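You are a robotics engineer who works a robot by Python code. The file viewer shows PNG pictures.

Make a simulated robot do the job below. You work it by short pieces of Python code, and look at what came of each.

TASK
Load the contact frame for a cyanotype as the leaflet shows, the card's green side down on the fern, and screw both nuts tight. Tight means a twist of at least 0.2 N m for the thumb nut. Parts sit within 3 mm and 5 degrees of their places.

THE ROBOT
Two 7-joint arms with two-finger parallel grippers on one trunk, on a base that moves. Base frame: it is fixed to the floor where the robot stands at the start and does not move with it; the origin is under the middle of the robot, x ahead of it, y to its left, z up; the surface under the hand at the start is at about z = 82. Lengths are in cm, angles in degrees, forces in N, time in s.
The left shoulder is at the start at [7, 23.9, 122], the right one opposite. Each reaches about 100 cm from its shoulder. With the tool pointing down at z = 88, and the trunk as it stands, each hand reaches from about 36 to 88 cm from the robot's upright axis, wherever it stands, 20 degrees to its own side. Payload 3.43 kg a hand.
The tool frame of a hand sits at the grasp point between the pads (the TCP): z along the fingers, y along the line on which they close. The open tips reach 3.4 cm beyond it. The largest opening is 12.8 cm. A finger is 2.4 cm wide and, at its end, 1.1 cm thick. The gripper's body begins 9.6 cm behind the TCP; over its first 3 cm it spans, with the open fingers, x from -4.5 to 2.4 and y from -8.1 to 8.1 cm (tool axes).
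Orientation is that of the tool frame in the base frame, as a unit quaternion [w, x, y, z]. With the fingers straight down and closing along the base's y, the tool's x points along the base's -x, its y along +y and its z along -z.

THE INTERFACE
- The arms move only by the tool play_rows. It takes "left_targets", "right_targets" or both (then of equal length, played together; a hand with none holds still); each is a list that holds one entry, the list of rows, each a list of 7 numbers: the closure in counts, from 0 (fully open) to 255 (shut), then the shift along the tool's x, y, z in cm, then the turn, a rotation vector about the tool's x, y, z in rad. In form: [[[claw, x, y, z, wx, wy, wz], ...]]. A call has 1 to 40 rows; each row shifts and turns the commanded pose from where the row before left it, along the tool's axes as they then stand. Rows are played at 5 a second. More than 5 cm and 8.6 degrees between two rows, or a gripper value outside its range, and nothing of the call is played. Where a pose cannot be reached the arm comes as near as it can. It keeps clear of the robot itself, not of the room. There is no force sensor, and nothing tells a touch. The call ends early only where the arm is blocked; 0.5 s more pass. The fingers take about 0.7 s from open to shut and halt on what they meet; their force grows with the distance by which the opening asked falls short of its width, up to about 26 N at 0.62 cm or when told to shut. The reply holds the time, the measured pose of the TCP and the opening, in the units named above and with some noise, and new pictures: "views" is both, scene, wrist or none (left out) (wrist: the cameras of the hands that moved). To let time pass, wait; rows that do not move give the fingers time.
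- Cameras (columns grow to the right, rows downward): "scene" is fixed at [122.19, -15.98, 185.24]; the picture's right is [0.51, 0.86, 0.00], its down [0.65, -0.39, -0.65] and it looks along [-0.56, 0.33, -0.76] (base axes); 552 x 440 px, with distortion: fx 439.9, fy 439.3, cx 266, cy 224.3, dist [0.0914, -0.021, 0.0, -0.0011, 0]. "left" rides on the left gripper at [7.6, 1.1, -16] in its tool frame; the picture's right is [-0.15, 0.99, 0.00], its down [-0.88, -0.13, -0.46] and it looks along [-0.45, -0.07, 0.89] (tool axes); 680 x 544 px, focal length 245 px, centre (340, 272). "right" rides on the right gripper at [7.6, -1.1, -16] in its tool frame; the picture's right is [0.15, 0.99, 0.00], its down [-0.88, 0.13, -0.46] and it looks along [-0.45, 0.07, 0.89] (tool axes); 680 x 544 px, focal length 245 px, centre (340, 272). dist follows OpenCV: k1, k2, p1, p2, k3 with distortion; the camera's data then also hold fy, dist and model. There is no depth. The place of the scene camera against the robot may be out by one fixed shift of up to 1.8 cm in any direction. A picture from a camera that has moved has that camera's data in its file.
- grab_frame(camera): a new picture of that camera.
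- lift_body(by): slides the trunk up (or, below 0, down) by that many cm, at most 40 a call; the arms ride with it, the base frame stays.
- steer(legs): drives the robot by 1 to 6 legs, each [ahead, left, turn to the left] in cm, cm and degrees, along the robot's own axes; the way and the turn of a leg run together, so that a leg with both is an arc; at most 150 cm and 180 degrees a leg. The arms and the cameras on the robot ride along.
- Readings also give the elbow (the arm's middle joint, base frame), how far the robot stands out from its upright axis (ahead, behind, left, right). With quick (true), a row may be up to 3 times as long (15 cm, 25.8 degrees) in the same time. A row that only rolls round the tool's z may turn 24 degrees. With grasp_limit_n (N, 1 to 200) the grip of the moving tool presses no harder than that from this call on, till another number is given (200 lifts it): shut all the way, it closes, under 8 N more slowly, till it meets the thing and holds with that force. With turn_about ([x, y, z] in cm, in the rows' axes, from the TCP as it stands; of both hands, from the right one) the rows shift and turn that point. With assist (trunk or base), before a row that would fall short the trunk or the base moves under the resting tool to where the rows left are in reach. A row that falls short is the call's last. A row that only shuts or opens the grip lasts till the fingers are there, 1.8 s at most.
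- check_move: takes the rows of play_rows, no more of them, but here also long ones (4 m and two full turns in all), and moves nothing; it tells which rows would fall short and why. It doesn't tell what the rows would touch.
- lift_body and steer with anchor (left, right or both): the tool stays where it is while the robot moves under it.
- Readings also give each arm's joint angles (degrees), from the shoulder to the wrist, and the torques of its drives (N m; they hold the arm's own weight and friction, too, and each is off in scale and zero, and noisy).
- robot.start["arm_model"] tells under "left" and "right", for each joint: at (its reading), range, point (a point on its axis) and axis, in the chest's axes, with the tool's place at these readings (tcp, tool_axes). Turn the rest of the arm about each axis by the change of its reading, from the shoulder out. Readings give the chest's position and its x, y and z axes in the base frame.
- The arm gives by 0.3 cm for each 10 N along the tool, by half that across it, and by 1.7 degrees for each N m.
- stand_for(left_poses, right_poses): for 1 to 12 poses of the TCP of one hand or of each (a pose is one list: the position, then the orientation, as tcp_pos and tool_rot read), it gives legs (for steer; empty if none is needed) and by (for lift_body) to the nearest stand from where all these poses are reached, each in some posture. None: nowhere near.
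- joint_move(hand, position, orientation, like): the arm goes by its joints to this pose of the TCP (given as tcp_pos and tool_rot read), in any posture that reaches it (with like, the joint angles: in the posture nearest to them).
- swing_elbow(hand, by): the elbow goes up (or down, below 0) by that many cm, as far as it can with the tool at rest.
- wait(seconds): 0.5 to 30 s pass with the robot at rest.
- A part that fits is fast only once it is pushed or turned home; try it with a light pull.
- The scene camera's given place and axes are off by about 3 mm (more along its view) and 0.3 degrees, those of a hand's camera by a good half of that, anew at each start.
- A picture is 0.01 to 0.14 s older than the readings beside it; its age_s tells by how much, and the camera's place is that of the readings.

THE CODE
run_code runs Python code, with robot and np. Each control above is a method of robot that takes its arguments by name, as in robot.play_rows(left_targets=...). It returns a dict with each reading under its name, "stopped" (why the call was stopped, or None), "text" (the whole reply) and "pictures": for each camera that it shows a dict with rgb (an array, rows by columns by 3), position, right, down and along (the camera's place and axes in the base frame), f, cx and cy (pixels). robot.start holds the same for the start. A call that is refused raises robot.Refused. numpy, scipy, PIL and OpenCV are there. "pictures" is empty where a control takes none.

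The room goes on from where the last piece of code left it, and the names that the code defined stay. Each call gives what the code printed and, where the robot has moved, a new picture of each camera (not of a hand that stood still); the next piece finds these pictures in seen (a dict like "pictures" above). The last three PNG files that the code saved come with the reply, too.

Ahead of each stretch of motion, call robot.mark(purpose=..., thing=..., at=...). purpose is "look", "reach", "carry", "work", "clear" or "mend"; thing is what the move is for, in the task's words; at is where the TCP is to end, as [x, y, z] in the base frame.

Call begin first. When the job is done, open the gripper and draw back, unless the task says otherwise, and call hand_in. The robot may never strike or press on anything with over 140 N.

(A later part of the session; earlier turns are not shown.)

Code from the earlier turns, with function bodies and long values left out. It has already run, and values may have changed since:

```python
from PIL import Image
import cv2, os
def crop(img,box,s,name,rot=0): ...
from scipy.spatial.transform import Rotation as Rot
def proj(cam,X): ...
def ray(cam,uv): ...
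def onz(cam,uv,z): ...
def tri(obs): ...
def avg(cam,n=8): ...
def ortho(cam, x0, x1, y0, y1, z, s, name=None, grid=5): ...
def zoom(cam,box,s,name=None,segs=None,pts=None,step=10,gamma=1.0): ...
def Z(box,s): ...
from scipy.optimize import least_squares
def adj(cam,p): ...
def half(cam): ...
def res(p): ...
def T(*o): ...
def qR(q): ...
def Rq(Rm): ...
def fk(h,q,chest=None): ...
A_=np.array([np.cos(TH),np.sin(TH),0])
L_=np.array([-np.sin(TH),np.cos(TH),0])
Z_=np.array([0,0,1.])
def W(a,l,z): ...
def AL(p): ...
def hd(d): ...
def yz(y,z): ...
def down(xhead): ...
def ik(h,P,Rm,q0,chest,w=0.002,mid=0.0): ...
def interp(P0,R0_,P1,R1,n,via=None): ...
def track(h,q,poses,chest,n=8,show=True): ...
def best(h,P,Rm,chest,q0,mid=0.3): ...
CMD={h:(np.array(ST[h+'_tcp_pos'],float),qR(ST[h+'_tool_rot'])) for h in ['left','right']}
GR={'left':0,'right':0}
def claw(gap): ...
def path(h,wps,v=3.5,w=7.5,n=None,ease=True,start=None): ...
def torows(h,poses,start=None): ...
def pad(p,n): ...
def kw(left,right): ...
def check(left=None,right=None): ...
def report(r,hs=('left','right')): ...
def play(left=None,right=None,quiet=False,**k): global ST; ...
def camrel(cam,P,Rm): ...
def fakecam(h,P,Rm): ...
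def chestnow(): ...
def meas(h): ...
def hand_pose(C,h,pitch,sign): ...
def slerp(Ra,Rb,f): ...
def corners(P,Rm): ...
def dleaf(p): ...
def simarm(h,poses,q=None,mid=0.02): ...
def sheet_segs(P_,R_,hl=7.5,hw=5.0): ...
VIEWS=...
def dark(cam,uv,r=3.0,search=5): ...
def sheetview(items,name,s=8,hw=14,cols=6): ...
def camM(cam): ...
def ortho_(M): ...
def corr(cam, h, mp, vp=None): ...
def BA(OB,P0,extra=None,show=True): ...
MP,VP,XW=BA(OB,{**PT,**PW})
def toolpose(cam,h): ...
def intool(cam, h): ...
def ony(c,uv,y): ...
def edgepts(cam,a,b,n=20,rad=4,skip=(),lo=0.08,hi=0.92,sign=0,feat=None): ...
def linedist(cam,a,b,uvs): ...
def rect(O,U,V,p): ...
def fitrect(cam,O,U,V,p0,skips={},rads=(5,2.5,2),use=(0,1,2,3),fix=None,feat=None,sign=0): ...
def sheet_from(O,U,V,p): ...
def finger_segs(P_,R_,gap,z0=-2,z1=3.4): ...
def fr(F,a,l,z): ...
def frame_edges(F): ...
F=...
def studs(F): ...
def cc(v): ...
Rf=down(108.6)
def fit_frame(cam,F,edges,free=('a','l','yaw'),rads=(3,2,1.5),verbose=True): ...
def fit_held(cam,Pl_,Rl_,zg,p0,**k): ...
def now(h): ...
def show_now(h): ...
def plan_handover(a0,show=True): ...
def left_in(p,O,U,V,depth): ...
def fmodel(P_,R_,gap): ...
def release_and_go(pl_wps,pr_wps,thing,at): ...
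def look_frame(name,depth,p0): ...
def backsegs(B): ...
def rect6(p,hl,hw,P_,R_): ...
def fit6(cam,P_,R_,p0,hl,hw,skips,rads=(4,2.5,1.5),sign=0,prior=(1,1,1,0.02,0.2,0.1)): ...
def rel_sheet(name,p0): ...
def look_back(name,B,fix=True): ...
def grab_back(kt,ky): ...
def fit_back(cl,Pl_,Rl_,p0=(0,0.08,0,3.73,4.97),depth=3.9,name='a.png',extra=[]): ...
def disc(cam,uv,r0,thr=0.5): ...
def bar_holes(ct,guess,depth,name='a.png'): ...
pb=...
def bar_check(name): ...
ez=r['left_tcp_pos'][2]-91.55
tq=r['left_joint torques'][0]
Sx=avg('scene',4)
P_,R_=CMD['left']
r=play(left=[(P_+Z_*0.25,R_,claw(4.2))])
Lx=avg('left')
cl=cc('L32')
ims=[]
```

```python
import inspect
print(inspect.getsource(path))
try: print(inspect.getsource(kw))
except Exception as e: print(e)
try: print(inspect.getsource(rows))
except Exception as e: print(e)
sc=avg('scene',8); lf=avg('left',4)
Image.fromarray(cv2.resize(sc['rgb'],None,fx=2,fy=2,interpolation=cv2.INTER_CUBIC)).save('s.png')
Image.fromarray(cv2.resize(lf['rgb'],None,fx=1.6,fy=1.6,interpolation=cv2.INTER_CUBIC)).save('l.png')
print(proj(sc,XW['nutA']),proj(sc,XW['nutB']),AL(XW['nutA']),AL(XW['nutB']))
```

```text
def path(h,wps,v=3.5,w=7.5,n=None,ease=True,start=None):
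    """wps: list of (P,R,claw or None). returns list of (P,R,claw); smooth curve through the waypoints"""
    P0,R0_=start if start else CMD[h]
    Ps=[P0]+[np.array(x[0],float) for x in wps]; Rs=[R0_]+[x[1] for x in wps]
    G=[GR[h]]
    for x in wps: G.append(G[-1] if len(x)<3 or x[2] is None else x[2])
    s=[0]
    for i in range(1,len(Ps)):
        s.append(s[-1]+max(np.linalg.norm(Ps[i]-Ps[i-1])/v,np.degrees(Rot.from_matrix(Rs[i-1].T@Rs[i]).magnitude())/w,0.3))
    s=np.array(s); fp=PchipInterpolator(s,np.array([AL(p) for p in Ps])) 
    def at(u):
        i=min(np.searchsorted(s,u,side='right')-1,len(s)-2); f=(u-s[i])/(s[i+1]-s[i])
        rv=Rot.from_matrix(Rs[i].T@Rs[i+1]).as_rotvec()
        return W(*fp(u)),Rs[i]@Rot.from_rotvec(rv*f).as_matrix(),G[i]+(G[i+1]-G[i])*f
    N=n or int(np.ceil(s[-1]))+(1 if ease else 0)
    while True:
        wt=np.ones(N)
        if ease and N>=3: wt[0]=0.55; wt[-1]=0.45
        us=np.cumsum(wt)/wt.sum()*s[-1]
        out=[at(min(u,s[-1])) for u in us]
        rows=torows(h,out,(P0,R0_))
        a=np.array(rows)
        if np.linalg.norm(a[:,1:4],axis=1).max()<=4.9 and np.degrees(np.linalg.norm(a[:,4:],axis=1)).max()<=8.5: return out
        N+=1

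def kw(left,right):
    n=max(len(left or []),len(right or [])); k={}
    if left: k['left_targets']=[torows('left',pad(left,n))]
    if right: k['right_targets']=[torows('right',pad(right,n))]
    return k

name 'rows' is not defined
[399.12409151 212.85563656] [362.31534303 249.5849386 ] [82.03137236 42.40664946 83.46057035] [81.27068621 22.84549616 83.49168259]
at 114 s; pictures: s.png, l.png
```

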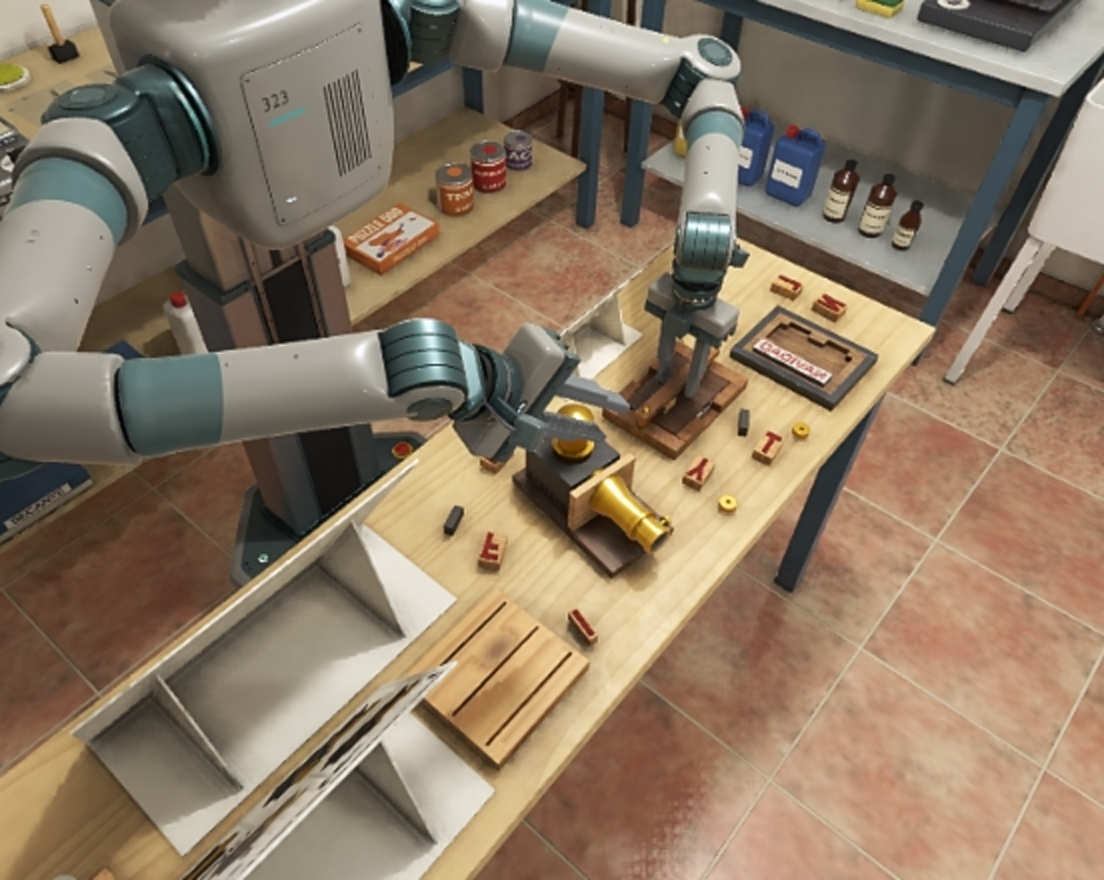

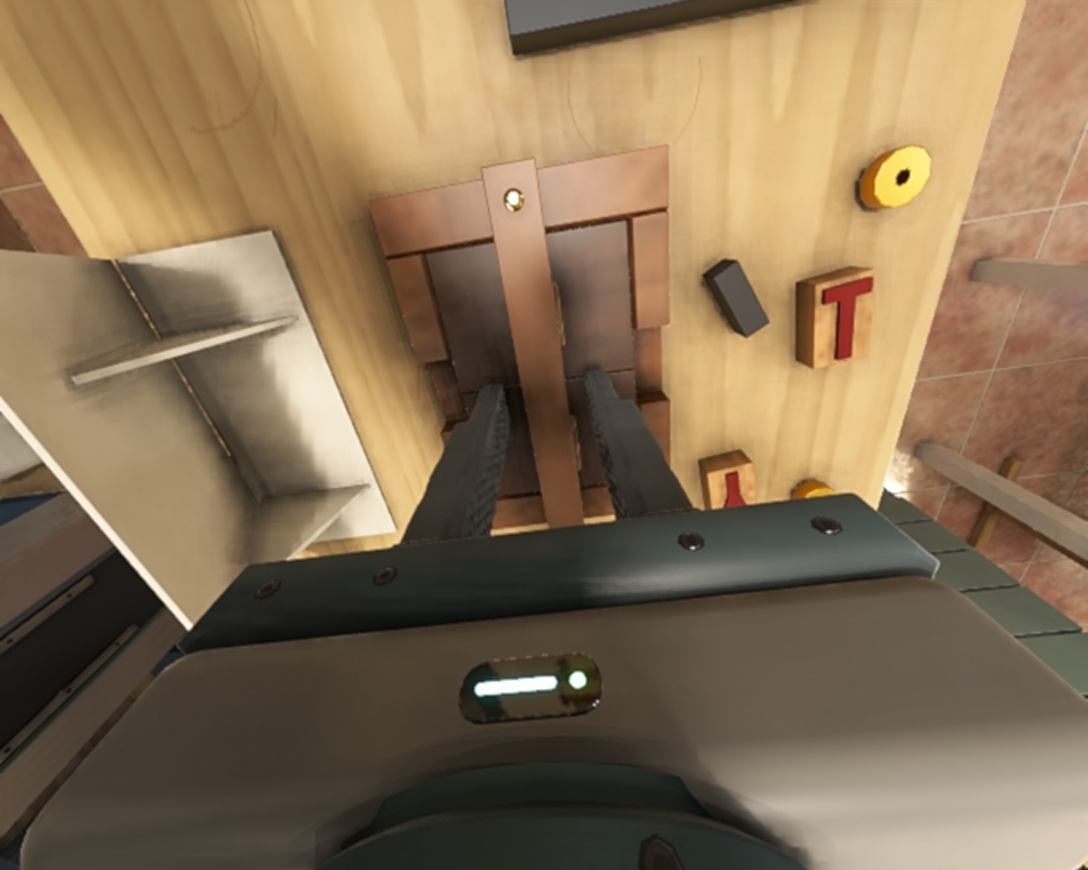

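```python
VIEWS['n0']=('left',avg('left',10),1); c=cc('n0')
zoom(c,(290,90,350,150),14,'a.png',pts=[W(63.6,43.95,88.4),W(63.6,43.95,87.35)])
zoom(c,(525,80,595,140),14,'b.png',pts=[XW['nutA']])
show_now('left')
P_,R_=toolpose(VIEWS['n0'][1],'left'); print(AL(P_), AL(c['position']))
```

```text
left now [63.5  34.83 89.99] err [-0.08  0.01 -0.01] [ 0.02  0.08 -0.16]
[63.49881201 34.83473558 89.99450714] [ 64.61241213  42.54455744 105.93452558]
at 114 s; pictures: a.png, b.png
```

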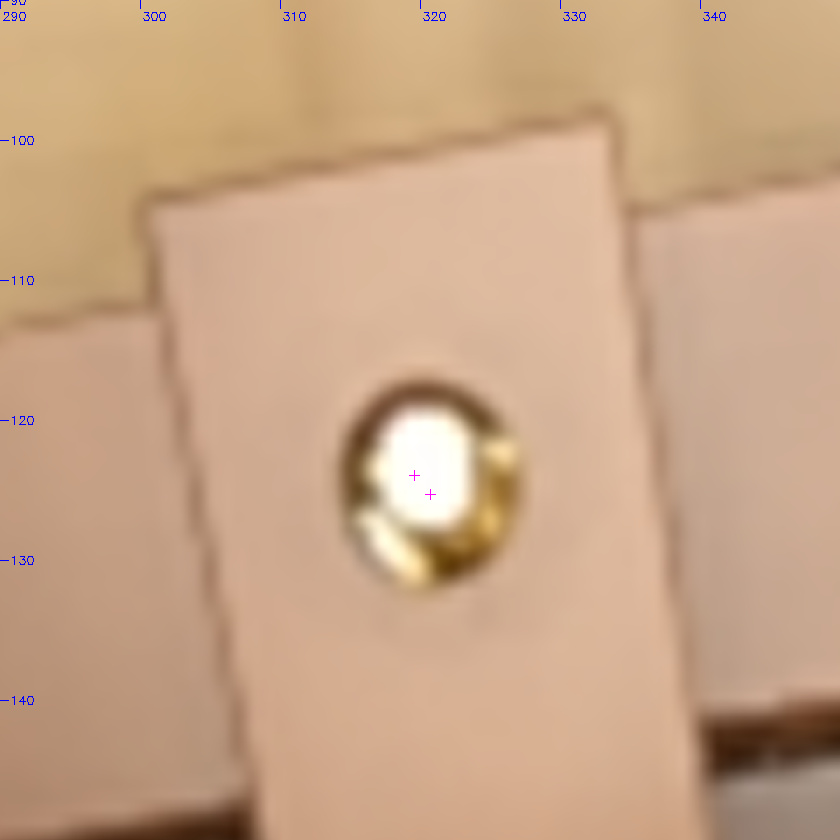

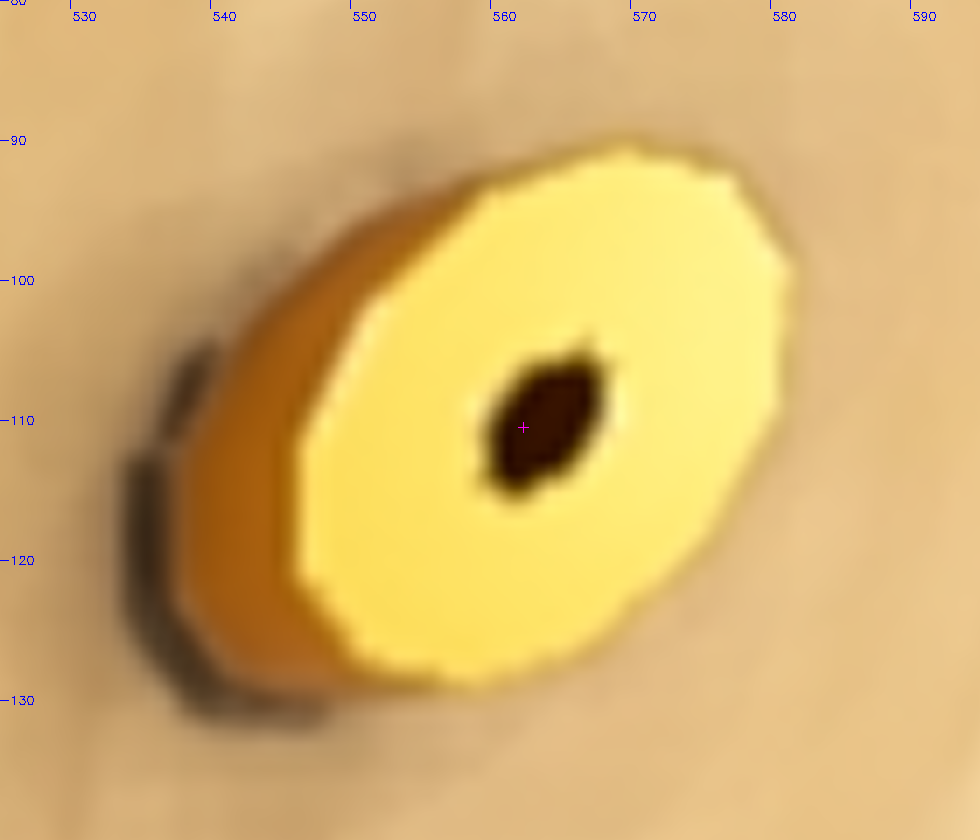

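```python
def cmdcam(name,h='left',pose=None):
    t=intool(VIEWS[name][1],h); P_,R_=pose if pose else CMD[h]
    o=dict(t); o['position']=P_+R_@t['position']
    for k in ['right','down','along']: o[k]=R_@t[k]
    return o
c2=cmdcam('n0'); zz=Z((290,90,350,150),14)
for cam in (c,c2):
    print('tip',AL(onz(cam,zz(424,464),88.4)).round(2),'barhole',AL(onz(cam,zz(432,484),87.35)).round(2))
zz=Z((525,80,595,140),14)
cs=[(625,147),(733,175),(792,265),(780,405),(700,555),(595,645),(470,686),(358,667),(299,578),(301,445),(375,300),(492,190)]
Pn=np.array([AL(onz(c2,zz(*p),83.42)) for p in cs]); ce=Pn.mean(0); print(ce, AL(onz(c2,zz(545,425),83.42)))
ang=np.degrees(np.arctan2(Pn[:,1]-ce[1],Pn[:,0]-ce[0])); print(ang.round(1),(ang%30).round(1),np.linalg.norm(Pn[:,:2]-ce[:2],axis=1).round(2))
print(robot.start['arm_model']['left'])
```

```text
tip [63.65 43.98 88.4 ] barhole [63.62 43.99 87.35]
tip [63.71 43.97 88.4 ] barhole [63.67 43.97 87.35]
[82.25824114 42.43357701 83.42      ] [82.27438293 42.43450162 83.42      ]
[  85.1   55.4   26.4   -4.2  -36.5  -63.2  -93.4 -124.6 -154.5  175.5
  145.   115.4] [25.1 25.4 26.4 25.8 23.5 26.8 26.6 25.4 25.5 25.5 25.  25.4] [1.26 1.26 1.29 1.28 1.3  1.28 1.25 1.28 1.29 1.3  1.29 1.29]
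{'at': [-16.09, 116.63, 19.02, 101.25, 115.14, -86.05, 18.62], 'range': [[-66.0, 170.0], [-23.0, 147.0], [-147.0, 147.0], [2.0, 144.0], [-164.0, 164.0], [-115.0, 115.0], [-172.0, 172.0]], 'point': [[6.56, 16.06, 0.1], [6.56, 23.68, 0.11], [8.14, 35.15, 5.68], [15.05, 61.46, 18.73], [26.26, 60.8, 19.45], [47.91, 53.53, 17.99], [47.95, 53.55, 12.49]], 'axis': [[0.0, -1.0, -0.0022], [0.9618, 0.0006, -0.2737], [-0.1227, -0.893, -0.4331], [0.0821, 0.4258, -0.9011], [-0.9461, 0.3175, 0.0638], [-0.3185, -0.9479, -0.0055], [-0.0066, -0.0036, 1.0]], 'slides': [False, False, False, False, False, False, False], 'tcp': [48.07, 53.62, -5.61], 'tool_axes': [[-1.0, -0.0008, -0.0066], [-0.0008, 1.0, 0.0036], [0.0066, 0.0036, -1.0]]}
at 114 s; pictures: none, as the robot has not moved
```

```python
Rn=down(239.1); g=GR['left']
P0=CMD['left'][0]
p=path('left',[(W(63.6,34.85,92.2),down(112),g),(W(70,37.5,93.5),down(160),g),(W(80,41.6,91.5),down(222),g),(W(82.15,42.43,88.8),Rn,g)],v=3.5,w=8.2)
print(len(p)); check(left=p)
print(simarm('left',p))
robot.mark(purpose='reach',thing='first thumb nut',at=W(82.15,42.43,85.8).tolist())
r=play(left=p)
VIEWS['n1']=('left',avg('left',8),1); c=cc('n1'); show_now('left')
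uv=proj(c,W(82.15,42.43,83.42)); print(uv)
b=(int(uv[0])-60,int(uv[1])-50,int(uv[0])+60,int(uv[1])+50)
zoom(c,b,8,'a.png',pts=[W(82.15,42.43,83.42)]); print(b)
```

```text
18
every row is in reach
(array([ 69.0871027 ,  32.76170249, -75.06941488,  55.51349846,
        73.83355909, -82.71772999,  62.25753993]), array([ 50.09154386,  51.84846027, 117.55851584]), np.float64(49.84832205839291), np.float64(8.233923320585145e-05))
t 117.8 stopped None chest z 130.11
left AL [82.19 42.41 88.7 ] err [ 0.04 -0.02 -0.1 ] [-0.13  0.09 -0.02] gap 4.24 q [67.4, 33.1, -71.3, 57.7, 71.0, -84.5, 63.0] elbow [ 50.  53. 117.] 
   tq [27.65, 3.8, 6.41, 2.22, 0.06, 0.06, -0.05]
left now [82.02 42.43 88.68] err [-0.13  0.   -0.12] [-0.09  0.14 -0.29]
[339.04688451 243.18958728]
(279, 193, 399, 293)
at 118 s; pictures: scene, left, a.png
```

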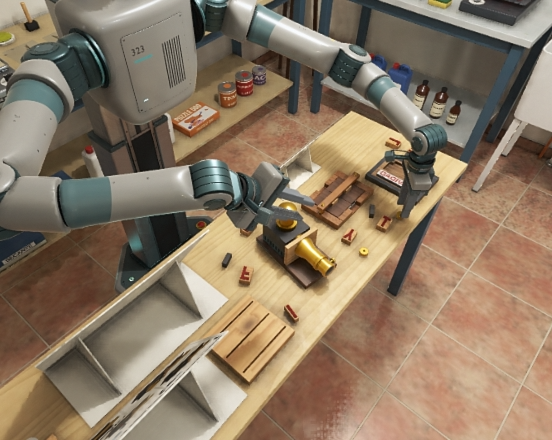

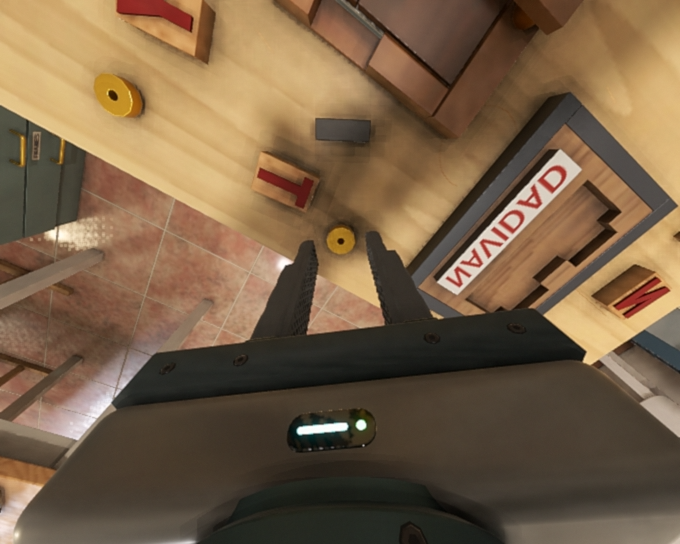

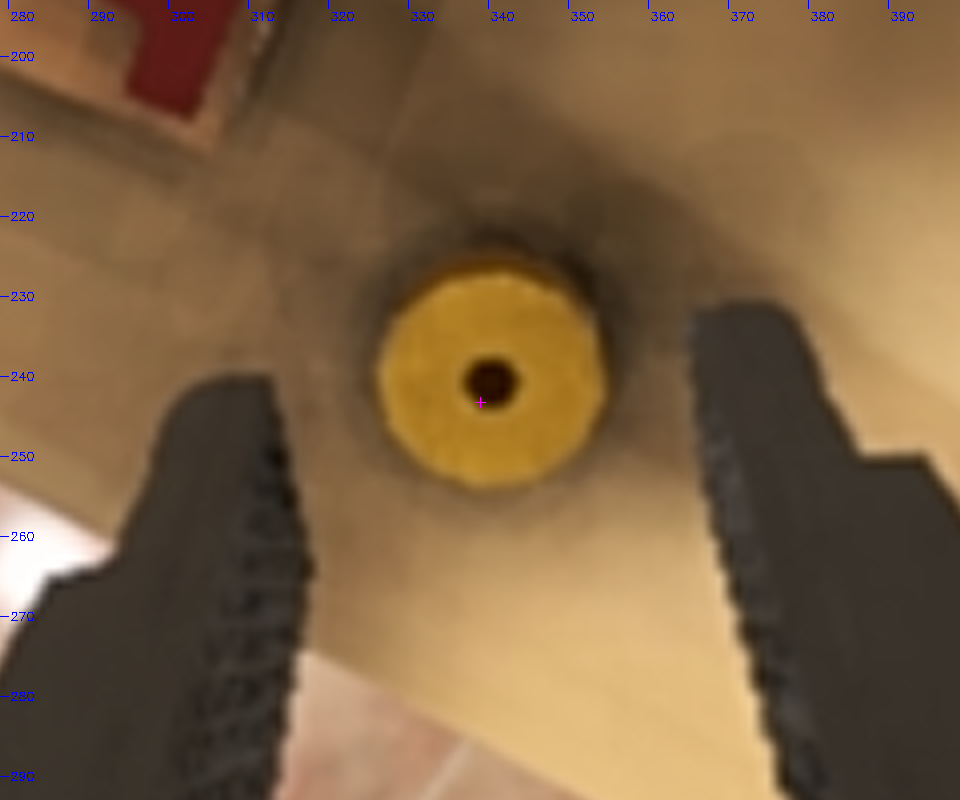

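```python
def nut_outline(t,uv,r0,zt,n=72):
    g=t['rgb'].astype(float); s=g[...,0]+g[...,1]-1.2*g[...,2]
    from scipy.ndimage import map_coordinates
    P=[]
    for th in np.linspace(0,2*np.pi,n,endpoint=False):
        rr=np.linspace(0.7*r0,1.3*r0,60); x=uv[0]+rr*np.cos(th); y=uv[1]+rr*np.sin(th)
        v=map_coordinates(s,[y,x],order=3,mode='nearest',prefilter=False); d=np.gradient(v); i=np.argmin(d)
        P.append(onz(t,(x[i],y[i]),zt))
    return np.array(P)
def fit12(P):
    best=None
    for a0 in np.arange(0,30,5):
        def f(q):
            d=P[:,:2]-q[:2]; th=np.arctan2(d[:,1],d[:,0])-q[3]; ph=(th+np.pi/12)%(np.pi/6)-np.pi/12
            return np.linalg.norm(d,axis=1)*np.cos(ph)-q[2]
        s=least_squares(f,[*P[:,:2].mean(0),1.24,np.radians(a0)],loss='cauchy',f_scale=0.02)
        if best is None or s.cost<best.cost: best=s
    q=best.x; return q[:2].round(3),round(q[2],3),round((np.degrees(q[3])+15)%30-15,1),round(best.cost,4)
t=intool(VIEWS['n1'][1],'left')
uv,r_=disc(t,(340.3,241),3.3); print(uv,r_)
for zt in (5.2,5.33,5.45):
    print(zt,onz(t,uv,zt).round(3),fit12(nut_outline(t,uv-[0,0.4],14,zt)))
print(AL(onz(cmdcam('n1'),uv,83.42)),AL(onz(c,uv,83.42)))
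X,e=tri([(cc('n1'),uv),(cc('n0'),Z((525,80,595,140),14)(545,425))]); print(AL(X),e)
```

```text
[340.38290687 240.84452526] 3.182251797550347
5.2 [0.116 0.068 5.2  ] (array([0.133, 0.073]), np.float64(1.256), np.float64(0.2), np.float64(0.0042))
5.33 [0.07  0.062 5.33 ] (array([0.086, 0.067]), np.float64(1.264), np.float64(0.2), np.float64(0.0043))
5.45 [0.026 0.056 5.45 ] (array([0.043, 0.061]), np.float64(1.271), np.float64(0.2), np.float64(0.0043))
[82.07222289 42.44153242 83.42      ] [81.8923234 42.4146418 83.42     ]
[81.76141546 42.36043891 83.92279849] [array([0.3, 0.4]), array([-0.5,  0.7])]
at 118 s; pictures: none, as the robot has not moved
```

```python
P0,R0=CMD['left']; Pg=P0+R0@np.array([0.08,-0.01,0]); Pg[2]=85.88
p=path('left',[(Pg,R0,claw(3.6))],v=1.2,n=3)
r=play(left=p)
r=play(left=[(Pg,R0,255)],grasp_limit_n=15)
VIEWS['n2']=('left',avg('left',8),1); t=intool(VIEWS['n2'][1],'left'); show_now('left')
uv=proj(t,[0,0.08,2.4]); b=(int(uv[0])-50,int(uv[1])-45,int(uv[0])+50,int(uv[1])+45)
zoom(t,b,9,'a.png',pts=[[0,0.08,2.4]]); print(b,uv)
uv,r_=disc(t,uv,3.8); print(uv,r_)
for zt in (2.3,2.4,2.5): print(zt,onz(t,uv,zt).round(3))
```

```text
t 119.2 stopped None chest z 130.36
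left AL [82.12 42.36 85.74] err [ 0.02 -0.01 -0.14] [-0.18  0.32 -0.12] gap 3.6 q [66.2, 31.7, -73.1, 54.3, 71.5, -81.4, 61.6] elbow [ 50.  52. 116.] 
   tq [27.15, 4.86, 6.09, 2.59, -0.11, 0.08, 0.01]
t 120.4 stopped None chest z 130.36
left AL [82.14 42.33 85.73] err [ 0.05 -0.04 -0.15] [ 0.07  0.25 -0.18] gap 2.52 q [66.2, 31.7, -73.2, 54.4, 71.3, -81.4, 61.8] elbow [ 50.  52. 116.] 
   tq [27.34, 4.71, 6.02, 2.37, -0.06, 0.14, -0.02]
left now [82.18 42.28 85.71] err [ 0.08 -0.1  -0.17] [ 0.03  0.25 -0.21]
(290, 209, 390, 299) [340.93228627 254.0027619 ]
[340.9664191  254.07275862] 3.678188047913827
2.3 [0.036 0.087 2.3  ]
2.4 [-0.007  0.082  2.4  ]
2.5 [-0.049  0.076  2.5  ]
at 120 s; pictures: scene, left, a.png
```

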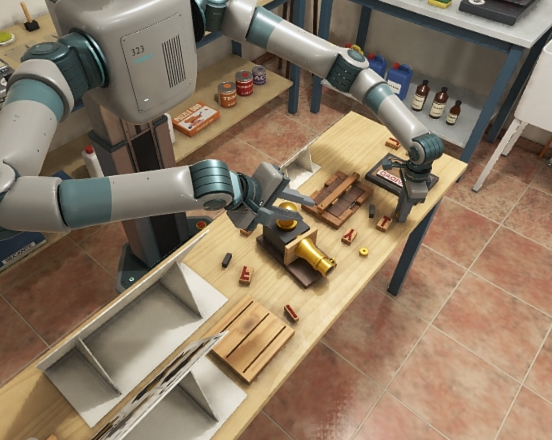

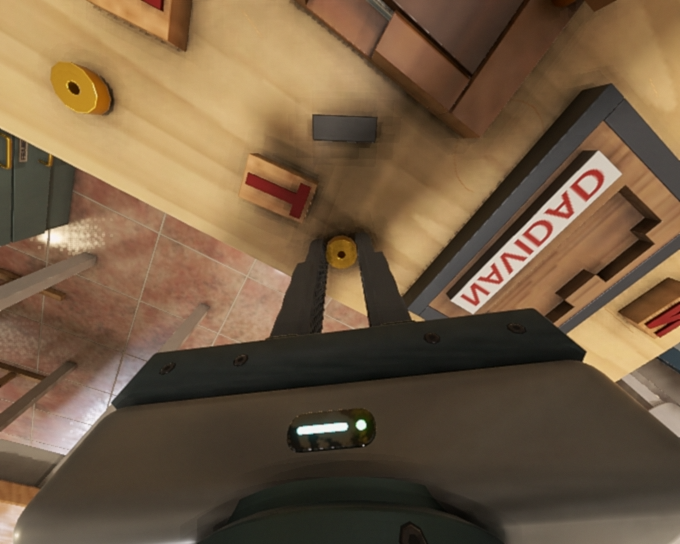

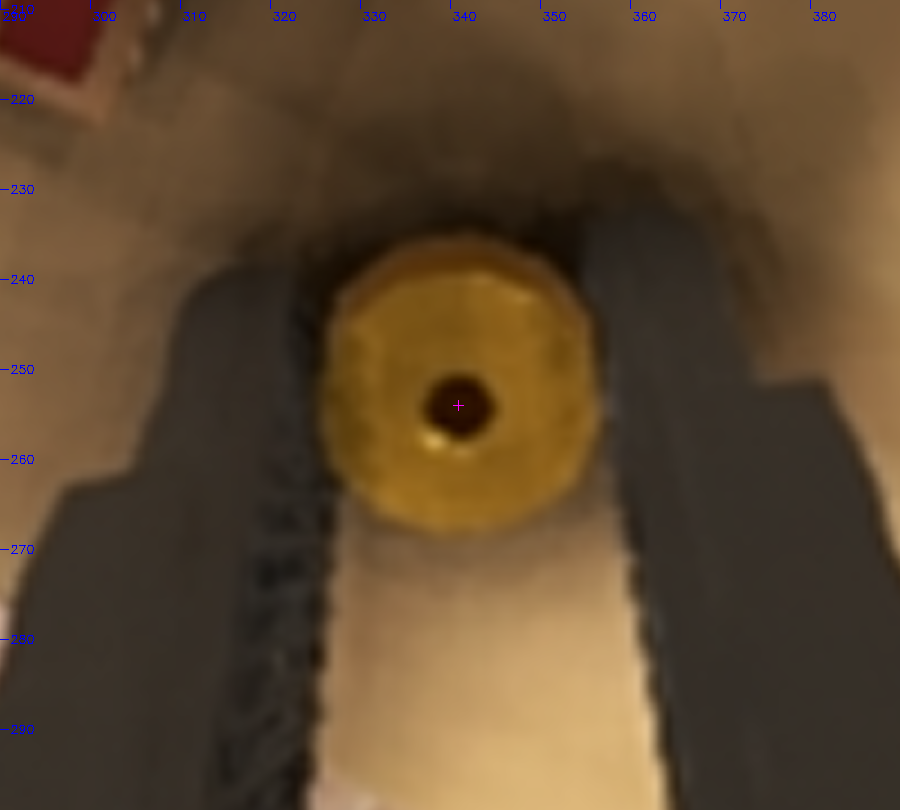

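```python
Rs=down(300)
robot.mark(purpose='carry',thing='first thumb nut',at=W(63.6,44.0,92.1).tolist())
P0,R0=CMD['left']
p=path('left',[(W(81.9,42.4,88.3),down(243),255),(W(76,42.9,93.0),down(264),255),(W(68,43.7,94.2),down(289),255),(W(63.62,44.0,93.1),Rs,255)],v=3.0,w=7.5)
print(len(p)); check(left=p)
r=play(left=p)
VIEWS['n3']=('left',avg('left',10),1); c=cc('n3'); show_now('left')
print(F)
FE=frame_edges(F)
zoom(c,(250,130,440,320),5,'a.png',segs=list(FE.values()),gamma=0.7)
zoom(c,(250,130,440,320),5,'b.png',gamma=0.7)
```

```text
10
every row is in reach
t 123.0 stopped None chest z 130.02
left AL [63.63 44.03 92.87] err [ 0.01  0.03 -0.23] [-0.09 -0.08 -0.16] gap 2.52 q [57.5, 56.5, -65.9, 105.6, 72.2, -90.7, 146.7] elbow [ 37.  66. 118.] 
   tq [19.2, 9.3, 8.39, 2.15, 0.07, 0.06, -0.07]
left now [63.62 43.88 93.01] err [-0.   -0.12 -0.09] [-0.17 -0.15 -0.32]
{'a': 63.63, 'l': 35.1, 'yaw': 0.002, 'oa': 7.0, 'ol': 10.22, 'ia': 5.12, 'il': 7.65, 'wa': 4.33, 'wl': 6.83, 'nw': 2.3, 'zt': 84.45, 'zl': 82.95, 'zb': 82.1, 'sl': 8.9, 'zs': 88.4, 'zc': 86.0}
at 123 s; pictures: scene, left, a.png, b.png
```

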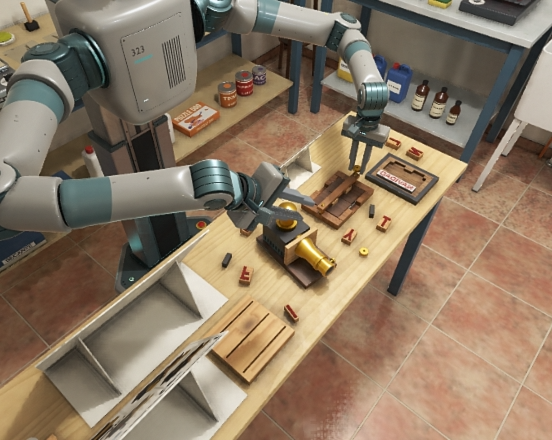

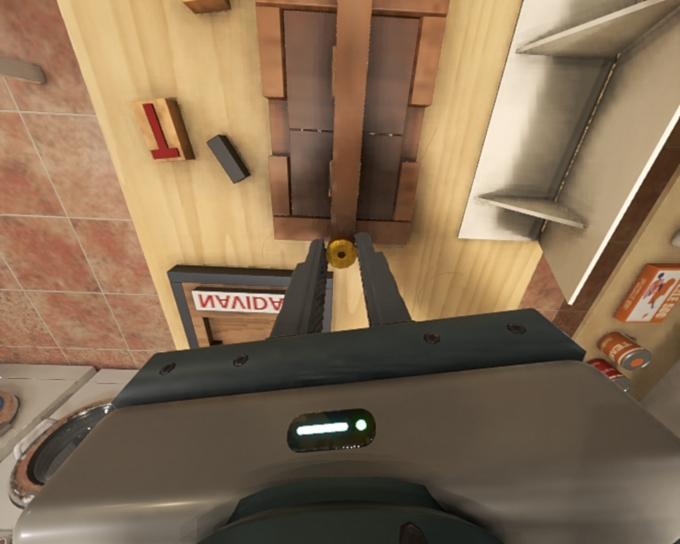

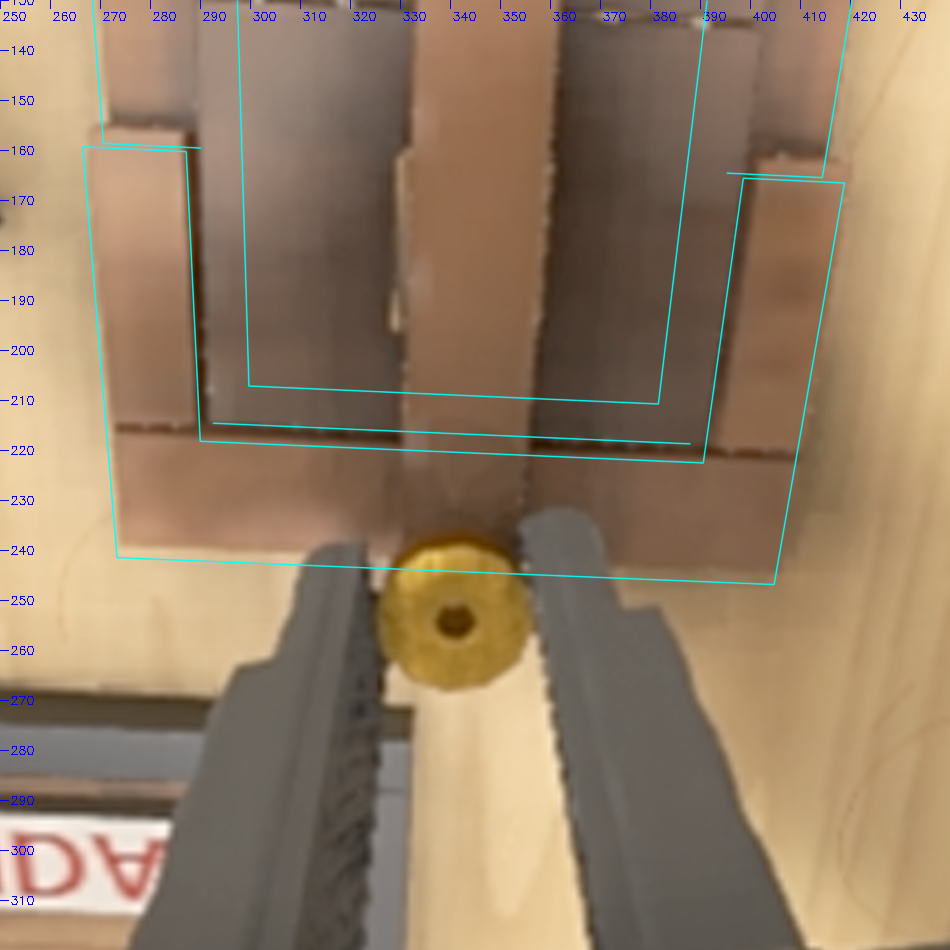

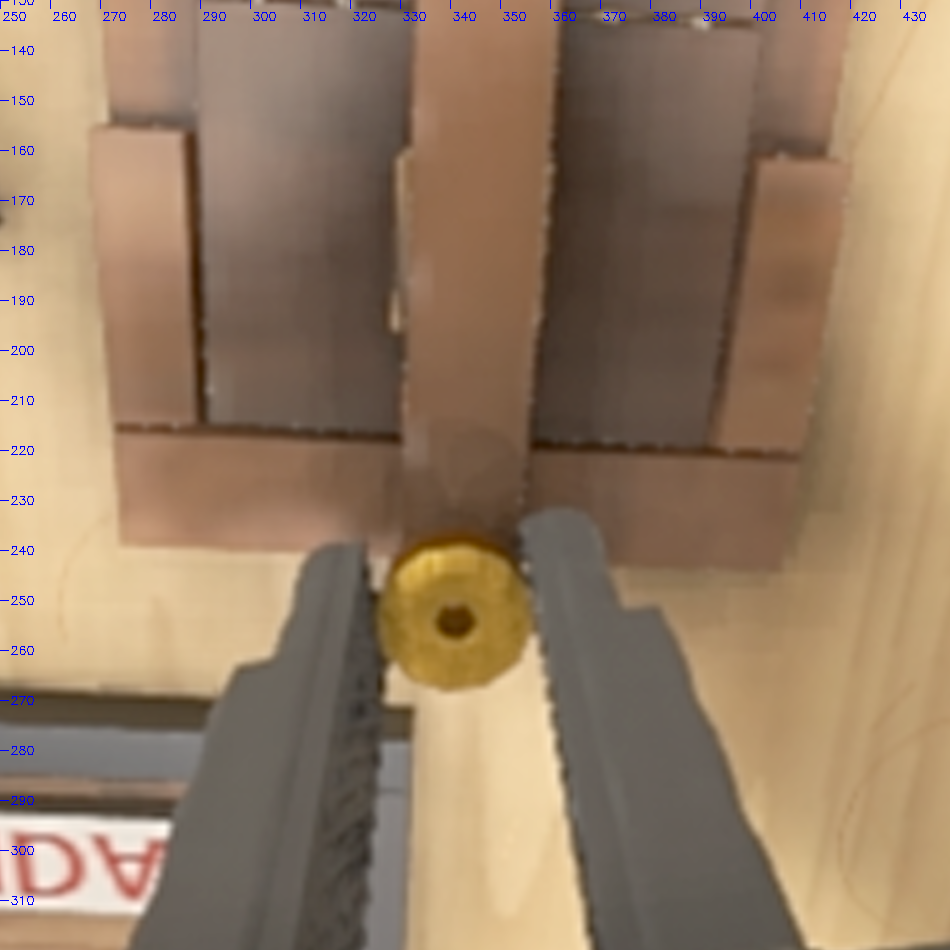

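```python
c3=cmdcam('n3',pose=(W(63.62,44.0,93.0),Rs)); c0=cmdcam('n0',pose=(W(63.58,34.82,90.0),Rf))
G=dict(F); G['l']=34.8
G3=fit_frame(c3,G,{('oe',1):(),('os',1,1):(),('os',-1,1):(),('os',1,-1):(),('os',-1,-1):(),('nt',1,1):(),('nt',-1,1):(),('nt',1,-1):(),('nt',-1,-1):()},free=('a','l','yaw','oa','ol','nw'),rads=(3,2,1.5))
G0=fit_frame(c0,F,{('oe',1):(),('os',1,1):(),('os',-1,1):(),('os',1,-1):(),('os',-1,-1):(),('nt',1,1):(),('nt',-1,1):(),('nt',1,-1):(),('nt',-1,-1):()},free=('a','l','yaw','oa','ol','nw'),rads=(3,2,1.5))
zoom(c3,(240,0,460,260),4,'a.png',segs=list(frame_edges(G3).values()),gamma=0.7)
zoom(c0,(215,75,435,300),4,'b.png',segs=list(frame_edges(G0).values()),gamma=0.7)
```

```text
{'a': np.float64(63.559), 'l': np.float64(34.873), 'yaw': np.float64(0.008), 'oa': np.float64(7.006), 'ol': np.float64(10.331), 'nw': np.float64(2.335)} yawdeg 0.47 {('oe', 1): (9, -0.06), ('os', 1, 1): (16, 0.01), ('os', -1, 1): (12, -0.0), ('os', 1, -1): (11, 0.02), ('os', -1, -1): (12, 0.02), ('nt', 1, 1): (16, -0.07), ('nt', -1, 1): (16, -0.07), ('nt', 1, -1): (9, -0.04)}
{'a': np.float64(63.76), 'l': np.float64(35.022), 'yaw': np.float64(0.006), 'oa': np.float64(7.018), 'ol': np.float64(10.174), 'nw': np.float64(2.213)} yawdeg 0.33 {('oe', 1): (10, -0.02), ('os', 1, 1): (16, 0.07), ('os', -1, 1): (15, -0.0), ('os', 1, -1): (10, 0.15), ('os', -1, -1): (3, -0.31), ('nt', 1, 1): (16, -0.19), ('nt', -1, 1): (16, -0.1), ('nt', 1, -1): (15, 0.02), ('nt', -1, -1): (7, 0.03)}
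at 123 s; pictures: a.png, b.png
```

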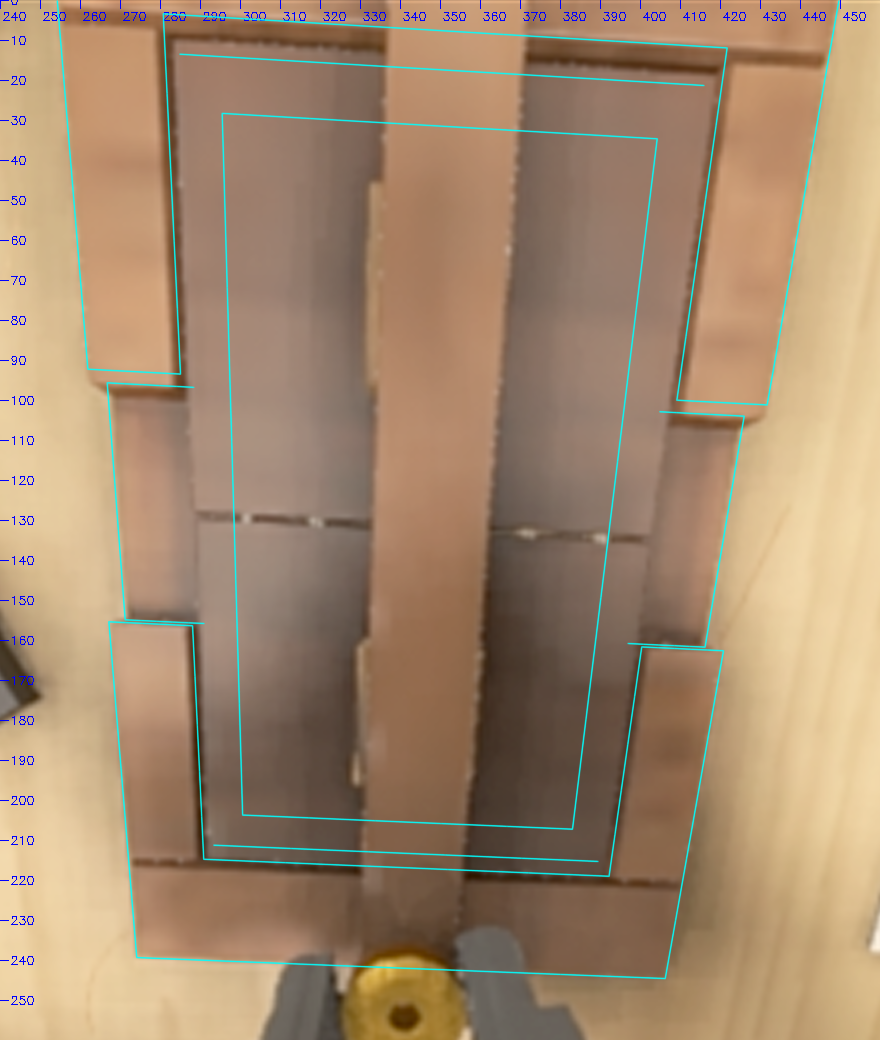

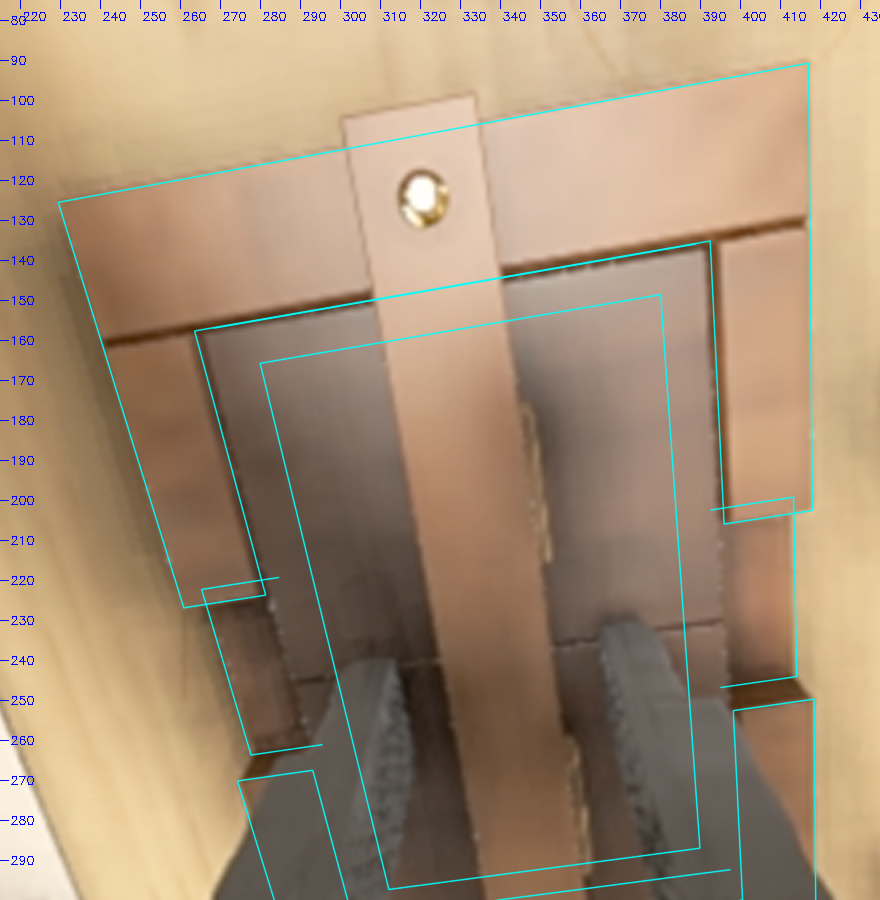

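```python
EDG={('oe',1):(),('os',1,1):(),('os',-1,1):(),('os',1,-1):(),('os',-1,-1):(),('nt',1,1):(),('nt',-1,1):()}
def gauge(name,Gref=G3,edges=EDG,zoff=-0.1):
    P_,R_=CMD['left']; cam=cmdcam(name,pose=(P_+[0,0,zoff],R_))
    G=fit_frame(cam,Gref,edges,free=('a','l','yaw','zt'),rads=(4,2,1.5),verbose=False)
    d=np.array([Gref['a']-G['a'],Gref['l']-G['l'],Gref['zt']-G['zt']])
    print(name,'TCP by picture',(AL(P_)+[0,0,zoff]+d).round(3),'cmd',AL(P_).round(2),'frame yaw',round(np.degrees(G['yaw']),2))
    return G
def nutpos(name,zt=2.32):
    t=intool(VIEWS[name][1],'left'); uv,r_=disc(t,proj(t,[0,0.08,zt]),3.7); print('hole',uv.round(2),round(r_,2),onz(t,uv,zt).round(3))
def tq(n=8,h='left'):
    T=np.array([robot.grab_frame(camera=h).get(h+'_joint torques',[np.nan]*7) for i in range(n)]); return T.mean(0).round(3),T.std(0).round(3)
gauge('n3'); nutpos('n3')
print(robot.grab_frame(camera='left').keys())
p=[(W(63.575,44.0,92.6),Rs,255),(W(63.57,44.0,92.2),Rs,255),(W(63.57,44.0,91.9),Rs,255)]
r=play(left=p)
VIEWS['n4']=('left',avg('left',8),1); gauge('n4'); nutpos('n4'); show_now('left')
zoom(cc('n4'),(290,205,390,295),9,'a.png',gamma=0.7)
```

```text
n3 TCP by picture [63.619 44.    93.002] cmd [63.62 44.   93.1 ] frame yaw 0.48
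hole [341.02 254.22] 3.59 [0.013 0.088 2.32 ]
dict_keys(['stopped', 'text', 'taken', 'pictures'])
t 123.9 stopped None chest z 130.15
left AL [63.61 44.1  92.11] err [0.04 0.1  0.21] [ 0.07 -0.25 -0.1 ] gap 2.52 q [56.7, 56.4, -66.1, 105.2, 71.3, -89.9, 146.5] elbow [ 37.  66. 117.] 
   tq [15.14, 7.68, 5.65, 2.74, 0.47, 0.4, 0.0]
n4 TCP by picture [63.606 44.097 92.187] cmd [63.57 44.   91.9 ] frame yaw 0.47
hole [341.02 254.17] 3.7 [0.018 0.089 2.32 ]
left now [63.53 44.11 92.19] err [-0.04  0.11  0.29] [-0.02 -0.31 -0.18]
at 124 s; pictures: scene, left, a.png
```

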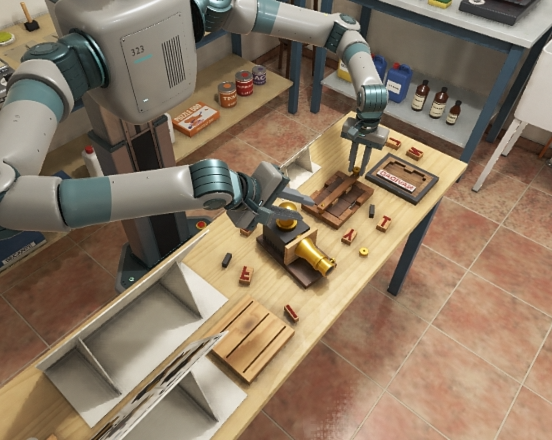

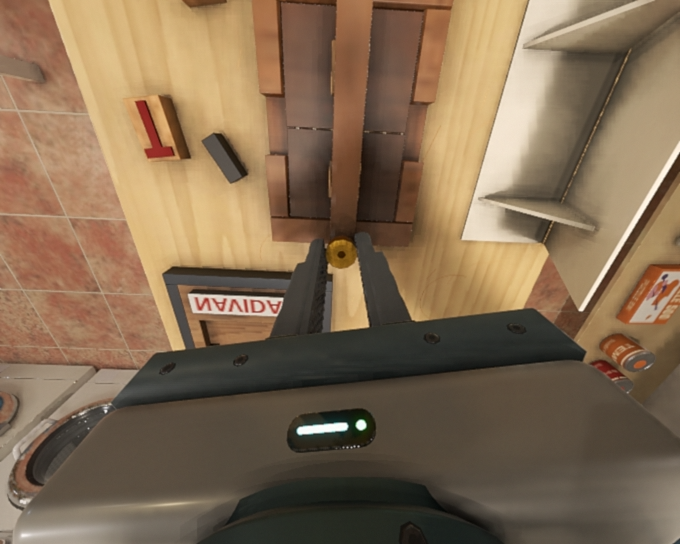

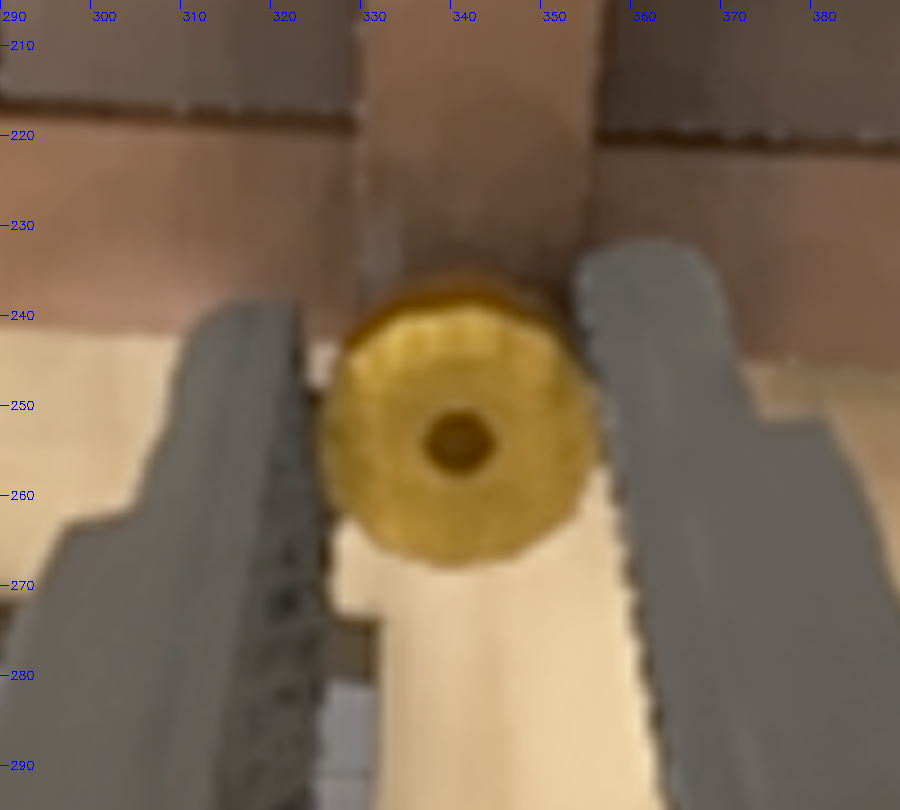

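```python
def heading(R_): return np.degrees(np.arctan2(R_[1,0],R_[0,0]))%360
def roll(deg,g,step=23.5,start=None,ease=True):
    P_,R_=start if start else CMD['left']; n=int(np.ceil(abs(deg)/step)); wt=np.ones(n)
    if ease and n>=4:
        n+=1; wt=np.ones(n); wt[0]=wt[-1]=0.5
    an=np.cumsum(wt)/wt.sum()*deg
    return [(P_.copy(),R_@Rot.from_rotvec([0,0,np.radians(a)]).as_matrix(),g) for a in an]
robot.mark(purpose='work',thing='first thumb nut',at=W(63.6,44.0,91.0).tolist())
p=roll(150,255); print(np.round(torows('left',p),3)); check(left=p)
r=play(left=p)
VIEWS['n5']=('left',avg('left',8),1); nutpos('n5'); show_now('left')
G=gauge('n5',edges={('oe',1):(),('os',1,1):(),('os',-1,1):()})
zoom(cmdcam('n5'),(220,170,460,340),4,'a.png',gamma=0.7,segs=list(frame_edges(G).values()))
```

```text
[[2.55e+02 0.00e+00 0.00e+00 0.00e+00 0.00e+00 0.00e+00 1.87e-01]
 [2.55e+02 0.00e+00 0.00e+00 0.00e+00 0.00e+00 0.00e+00 3.74e-01]
 [2.55e+02 0.00e+00 0.00e+00 0.00e+00 0.00e+00 0.00e+00 3.74e-01]
 [2.55e+02 0.00e+00 0.00e+00 0.00e+00 0.00e+00 0.00e+00 3.74e-01]
 [2.55e+02 0.00e+00 0.00e+00 0.00e+00 0.00e+00 0.00e+00 3.74e-01]
 [2.55e+02 0.00e+00 0.00e+00 0.00e+00 0.00e+00 0.00e+00 3.74e-01]
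 [2.55e+02 0.00e+00 0.00e+00 0.00e+00 0.00e+00 0.00e+00 3.74e-01]
 [2.55e+02 0.00e+00 0.00e+00 0.00e+00 0.00e+00 0.00e+00 1.87e-01]]
every row is in reach
t 126.1 stopped None chest z 130.36
left AL [63.67 44.02 91.85] err [ 0.1   0.02 -0.05] [-0.19  0.13 -0.13] gap 2.52 q [64.0, 57.6, -77.1, 104.6, 74.5, -84.4, -2.1] elbow [ 38.  66. 120.] 
   tq [19.52, 6.81, 8.13, 1.95, -0.09, 0.17, -0.05]
hole [341.12 254.1 ] 3.75 [0.023 0.098 2.32 ]
left now [63.59 44.01 91.92] err [0.02 0.01 0.02] [-0.12  0.15 -0.21]
n5 TCP by picture [63.45  43.924 91.871] cmd [63.57 44.   91.9 ] frame yaw 0.3
at 126 s; pictures: scene, left, a.png
```

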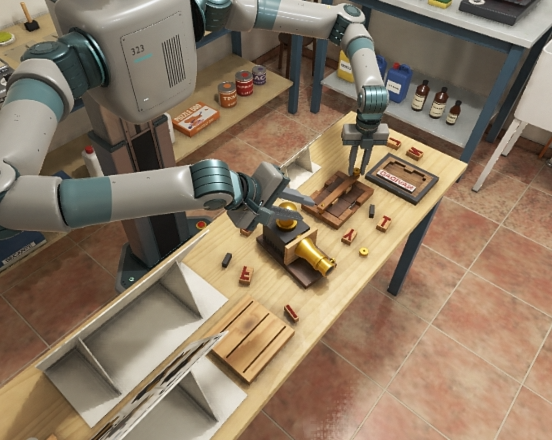

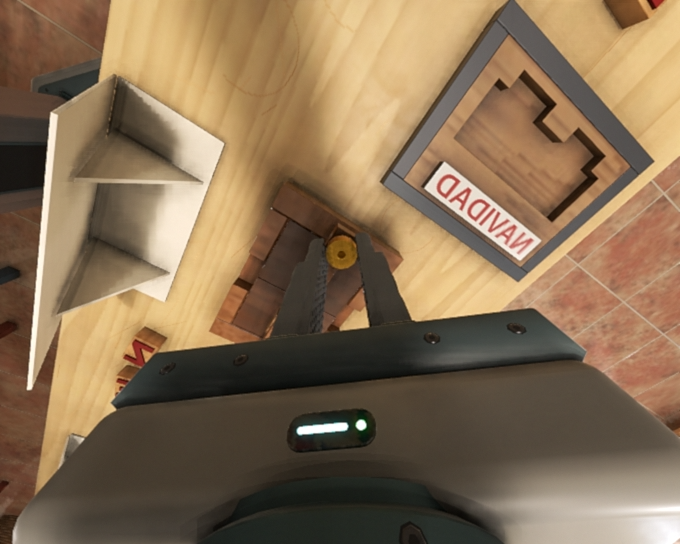

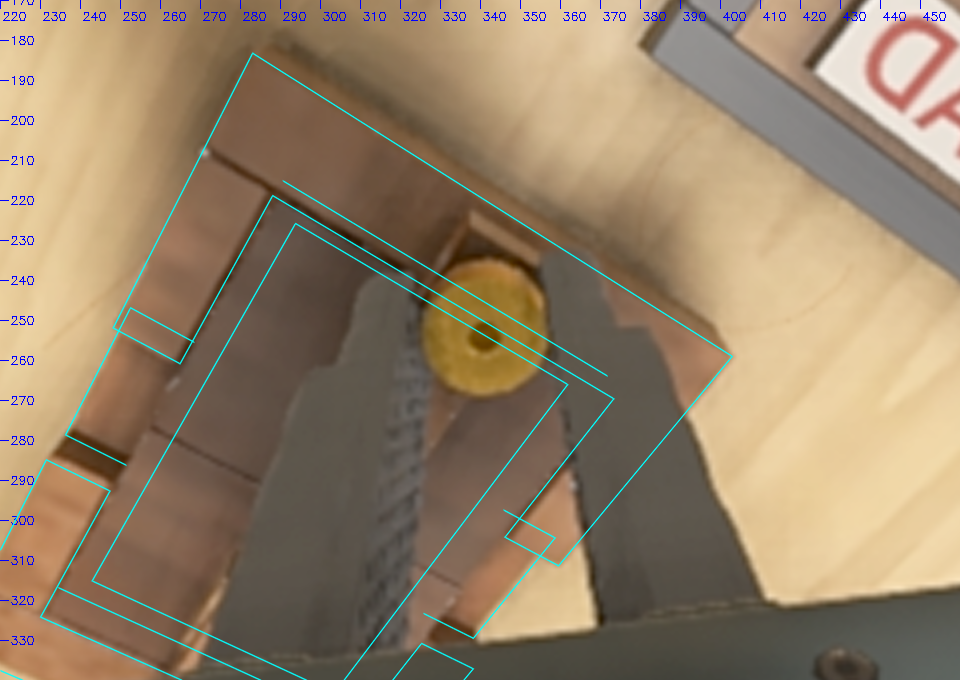

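```python
P_,R_=CMD['left']
r=play(left=[(P_+[0,0,-0.3],R_,255)])
VIEWS['n6']=('left',avg('left',8),1); nutpos('n6'); show_now('left')
E1={('oe',1):(),('os',1,1):(),('os',-1,1):()}
G=gauge('n6',edges=E1)
```

```text
t 126.8 stopped None chest z 130.36
left AL [63.58 44.06 91.54] err [ 0.01  0.06 -0.06] [-0.22 -0.13 -0.02] gap 2.52 q [63.7, 57.6, -77.2, 104.8, 74.0, -84.0, -1.9] elbow [ 38.  66. 120.] 
   tq [19.0, 8.15, 8.47, 2.13, 0.0, 0.05, -0.04]
hole [341.   254.08] 3.72 [0.026 0.089 2.32 ]
left now [63.53 43.98 91.68] err [-0.04 -0.02  0.08] [-0.05 -0.03 -0.15]
n6 TCP by picture [63.47  43.885 91.64 ] cmd [63.57 44.   91.6 ] frame yaw 0.17
at 127 s; pictures: scene
```

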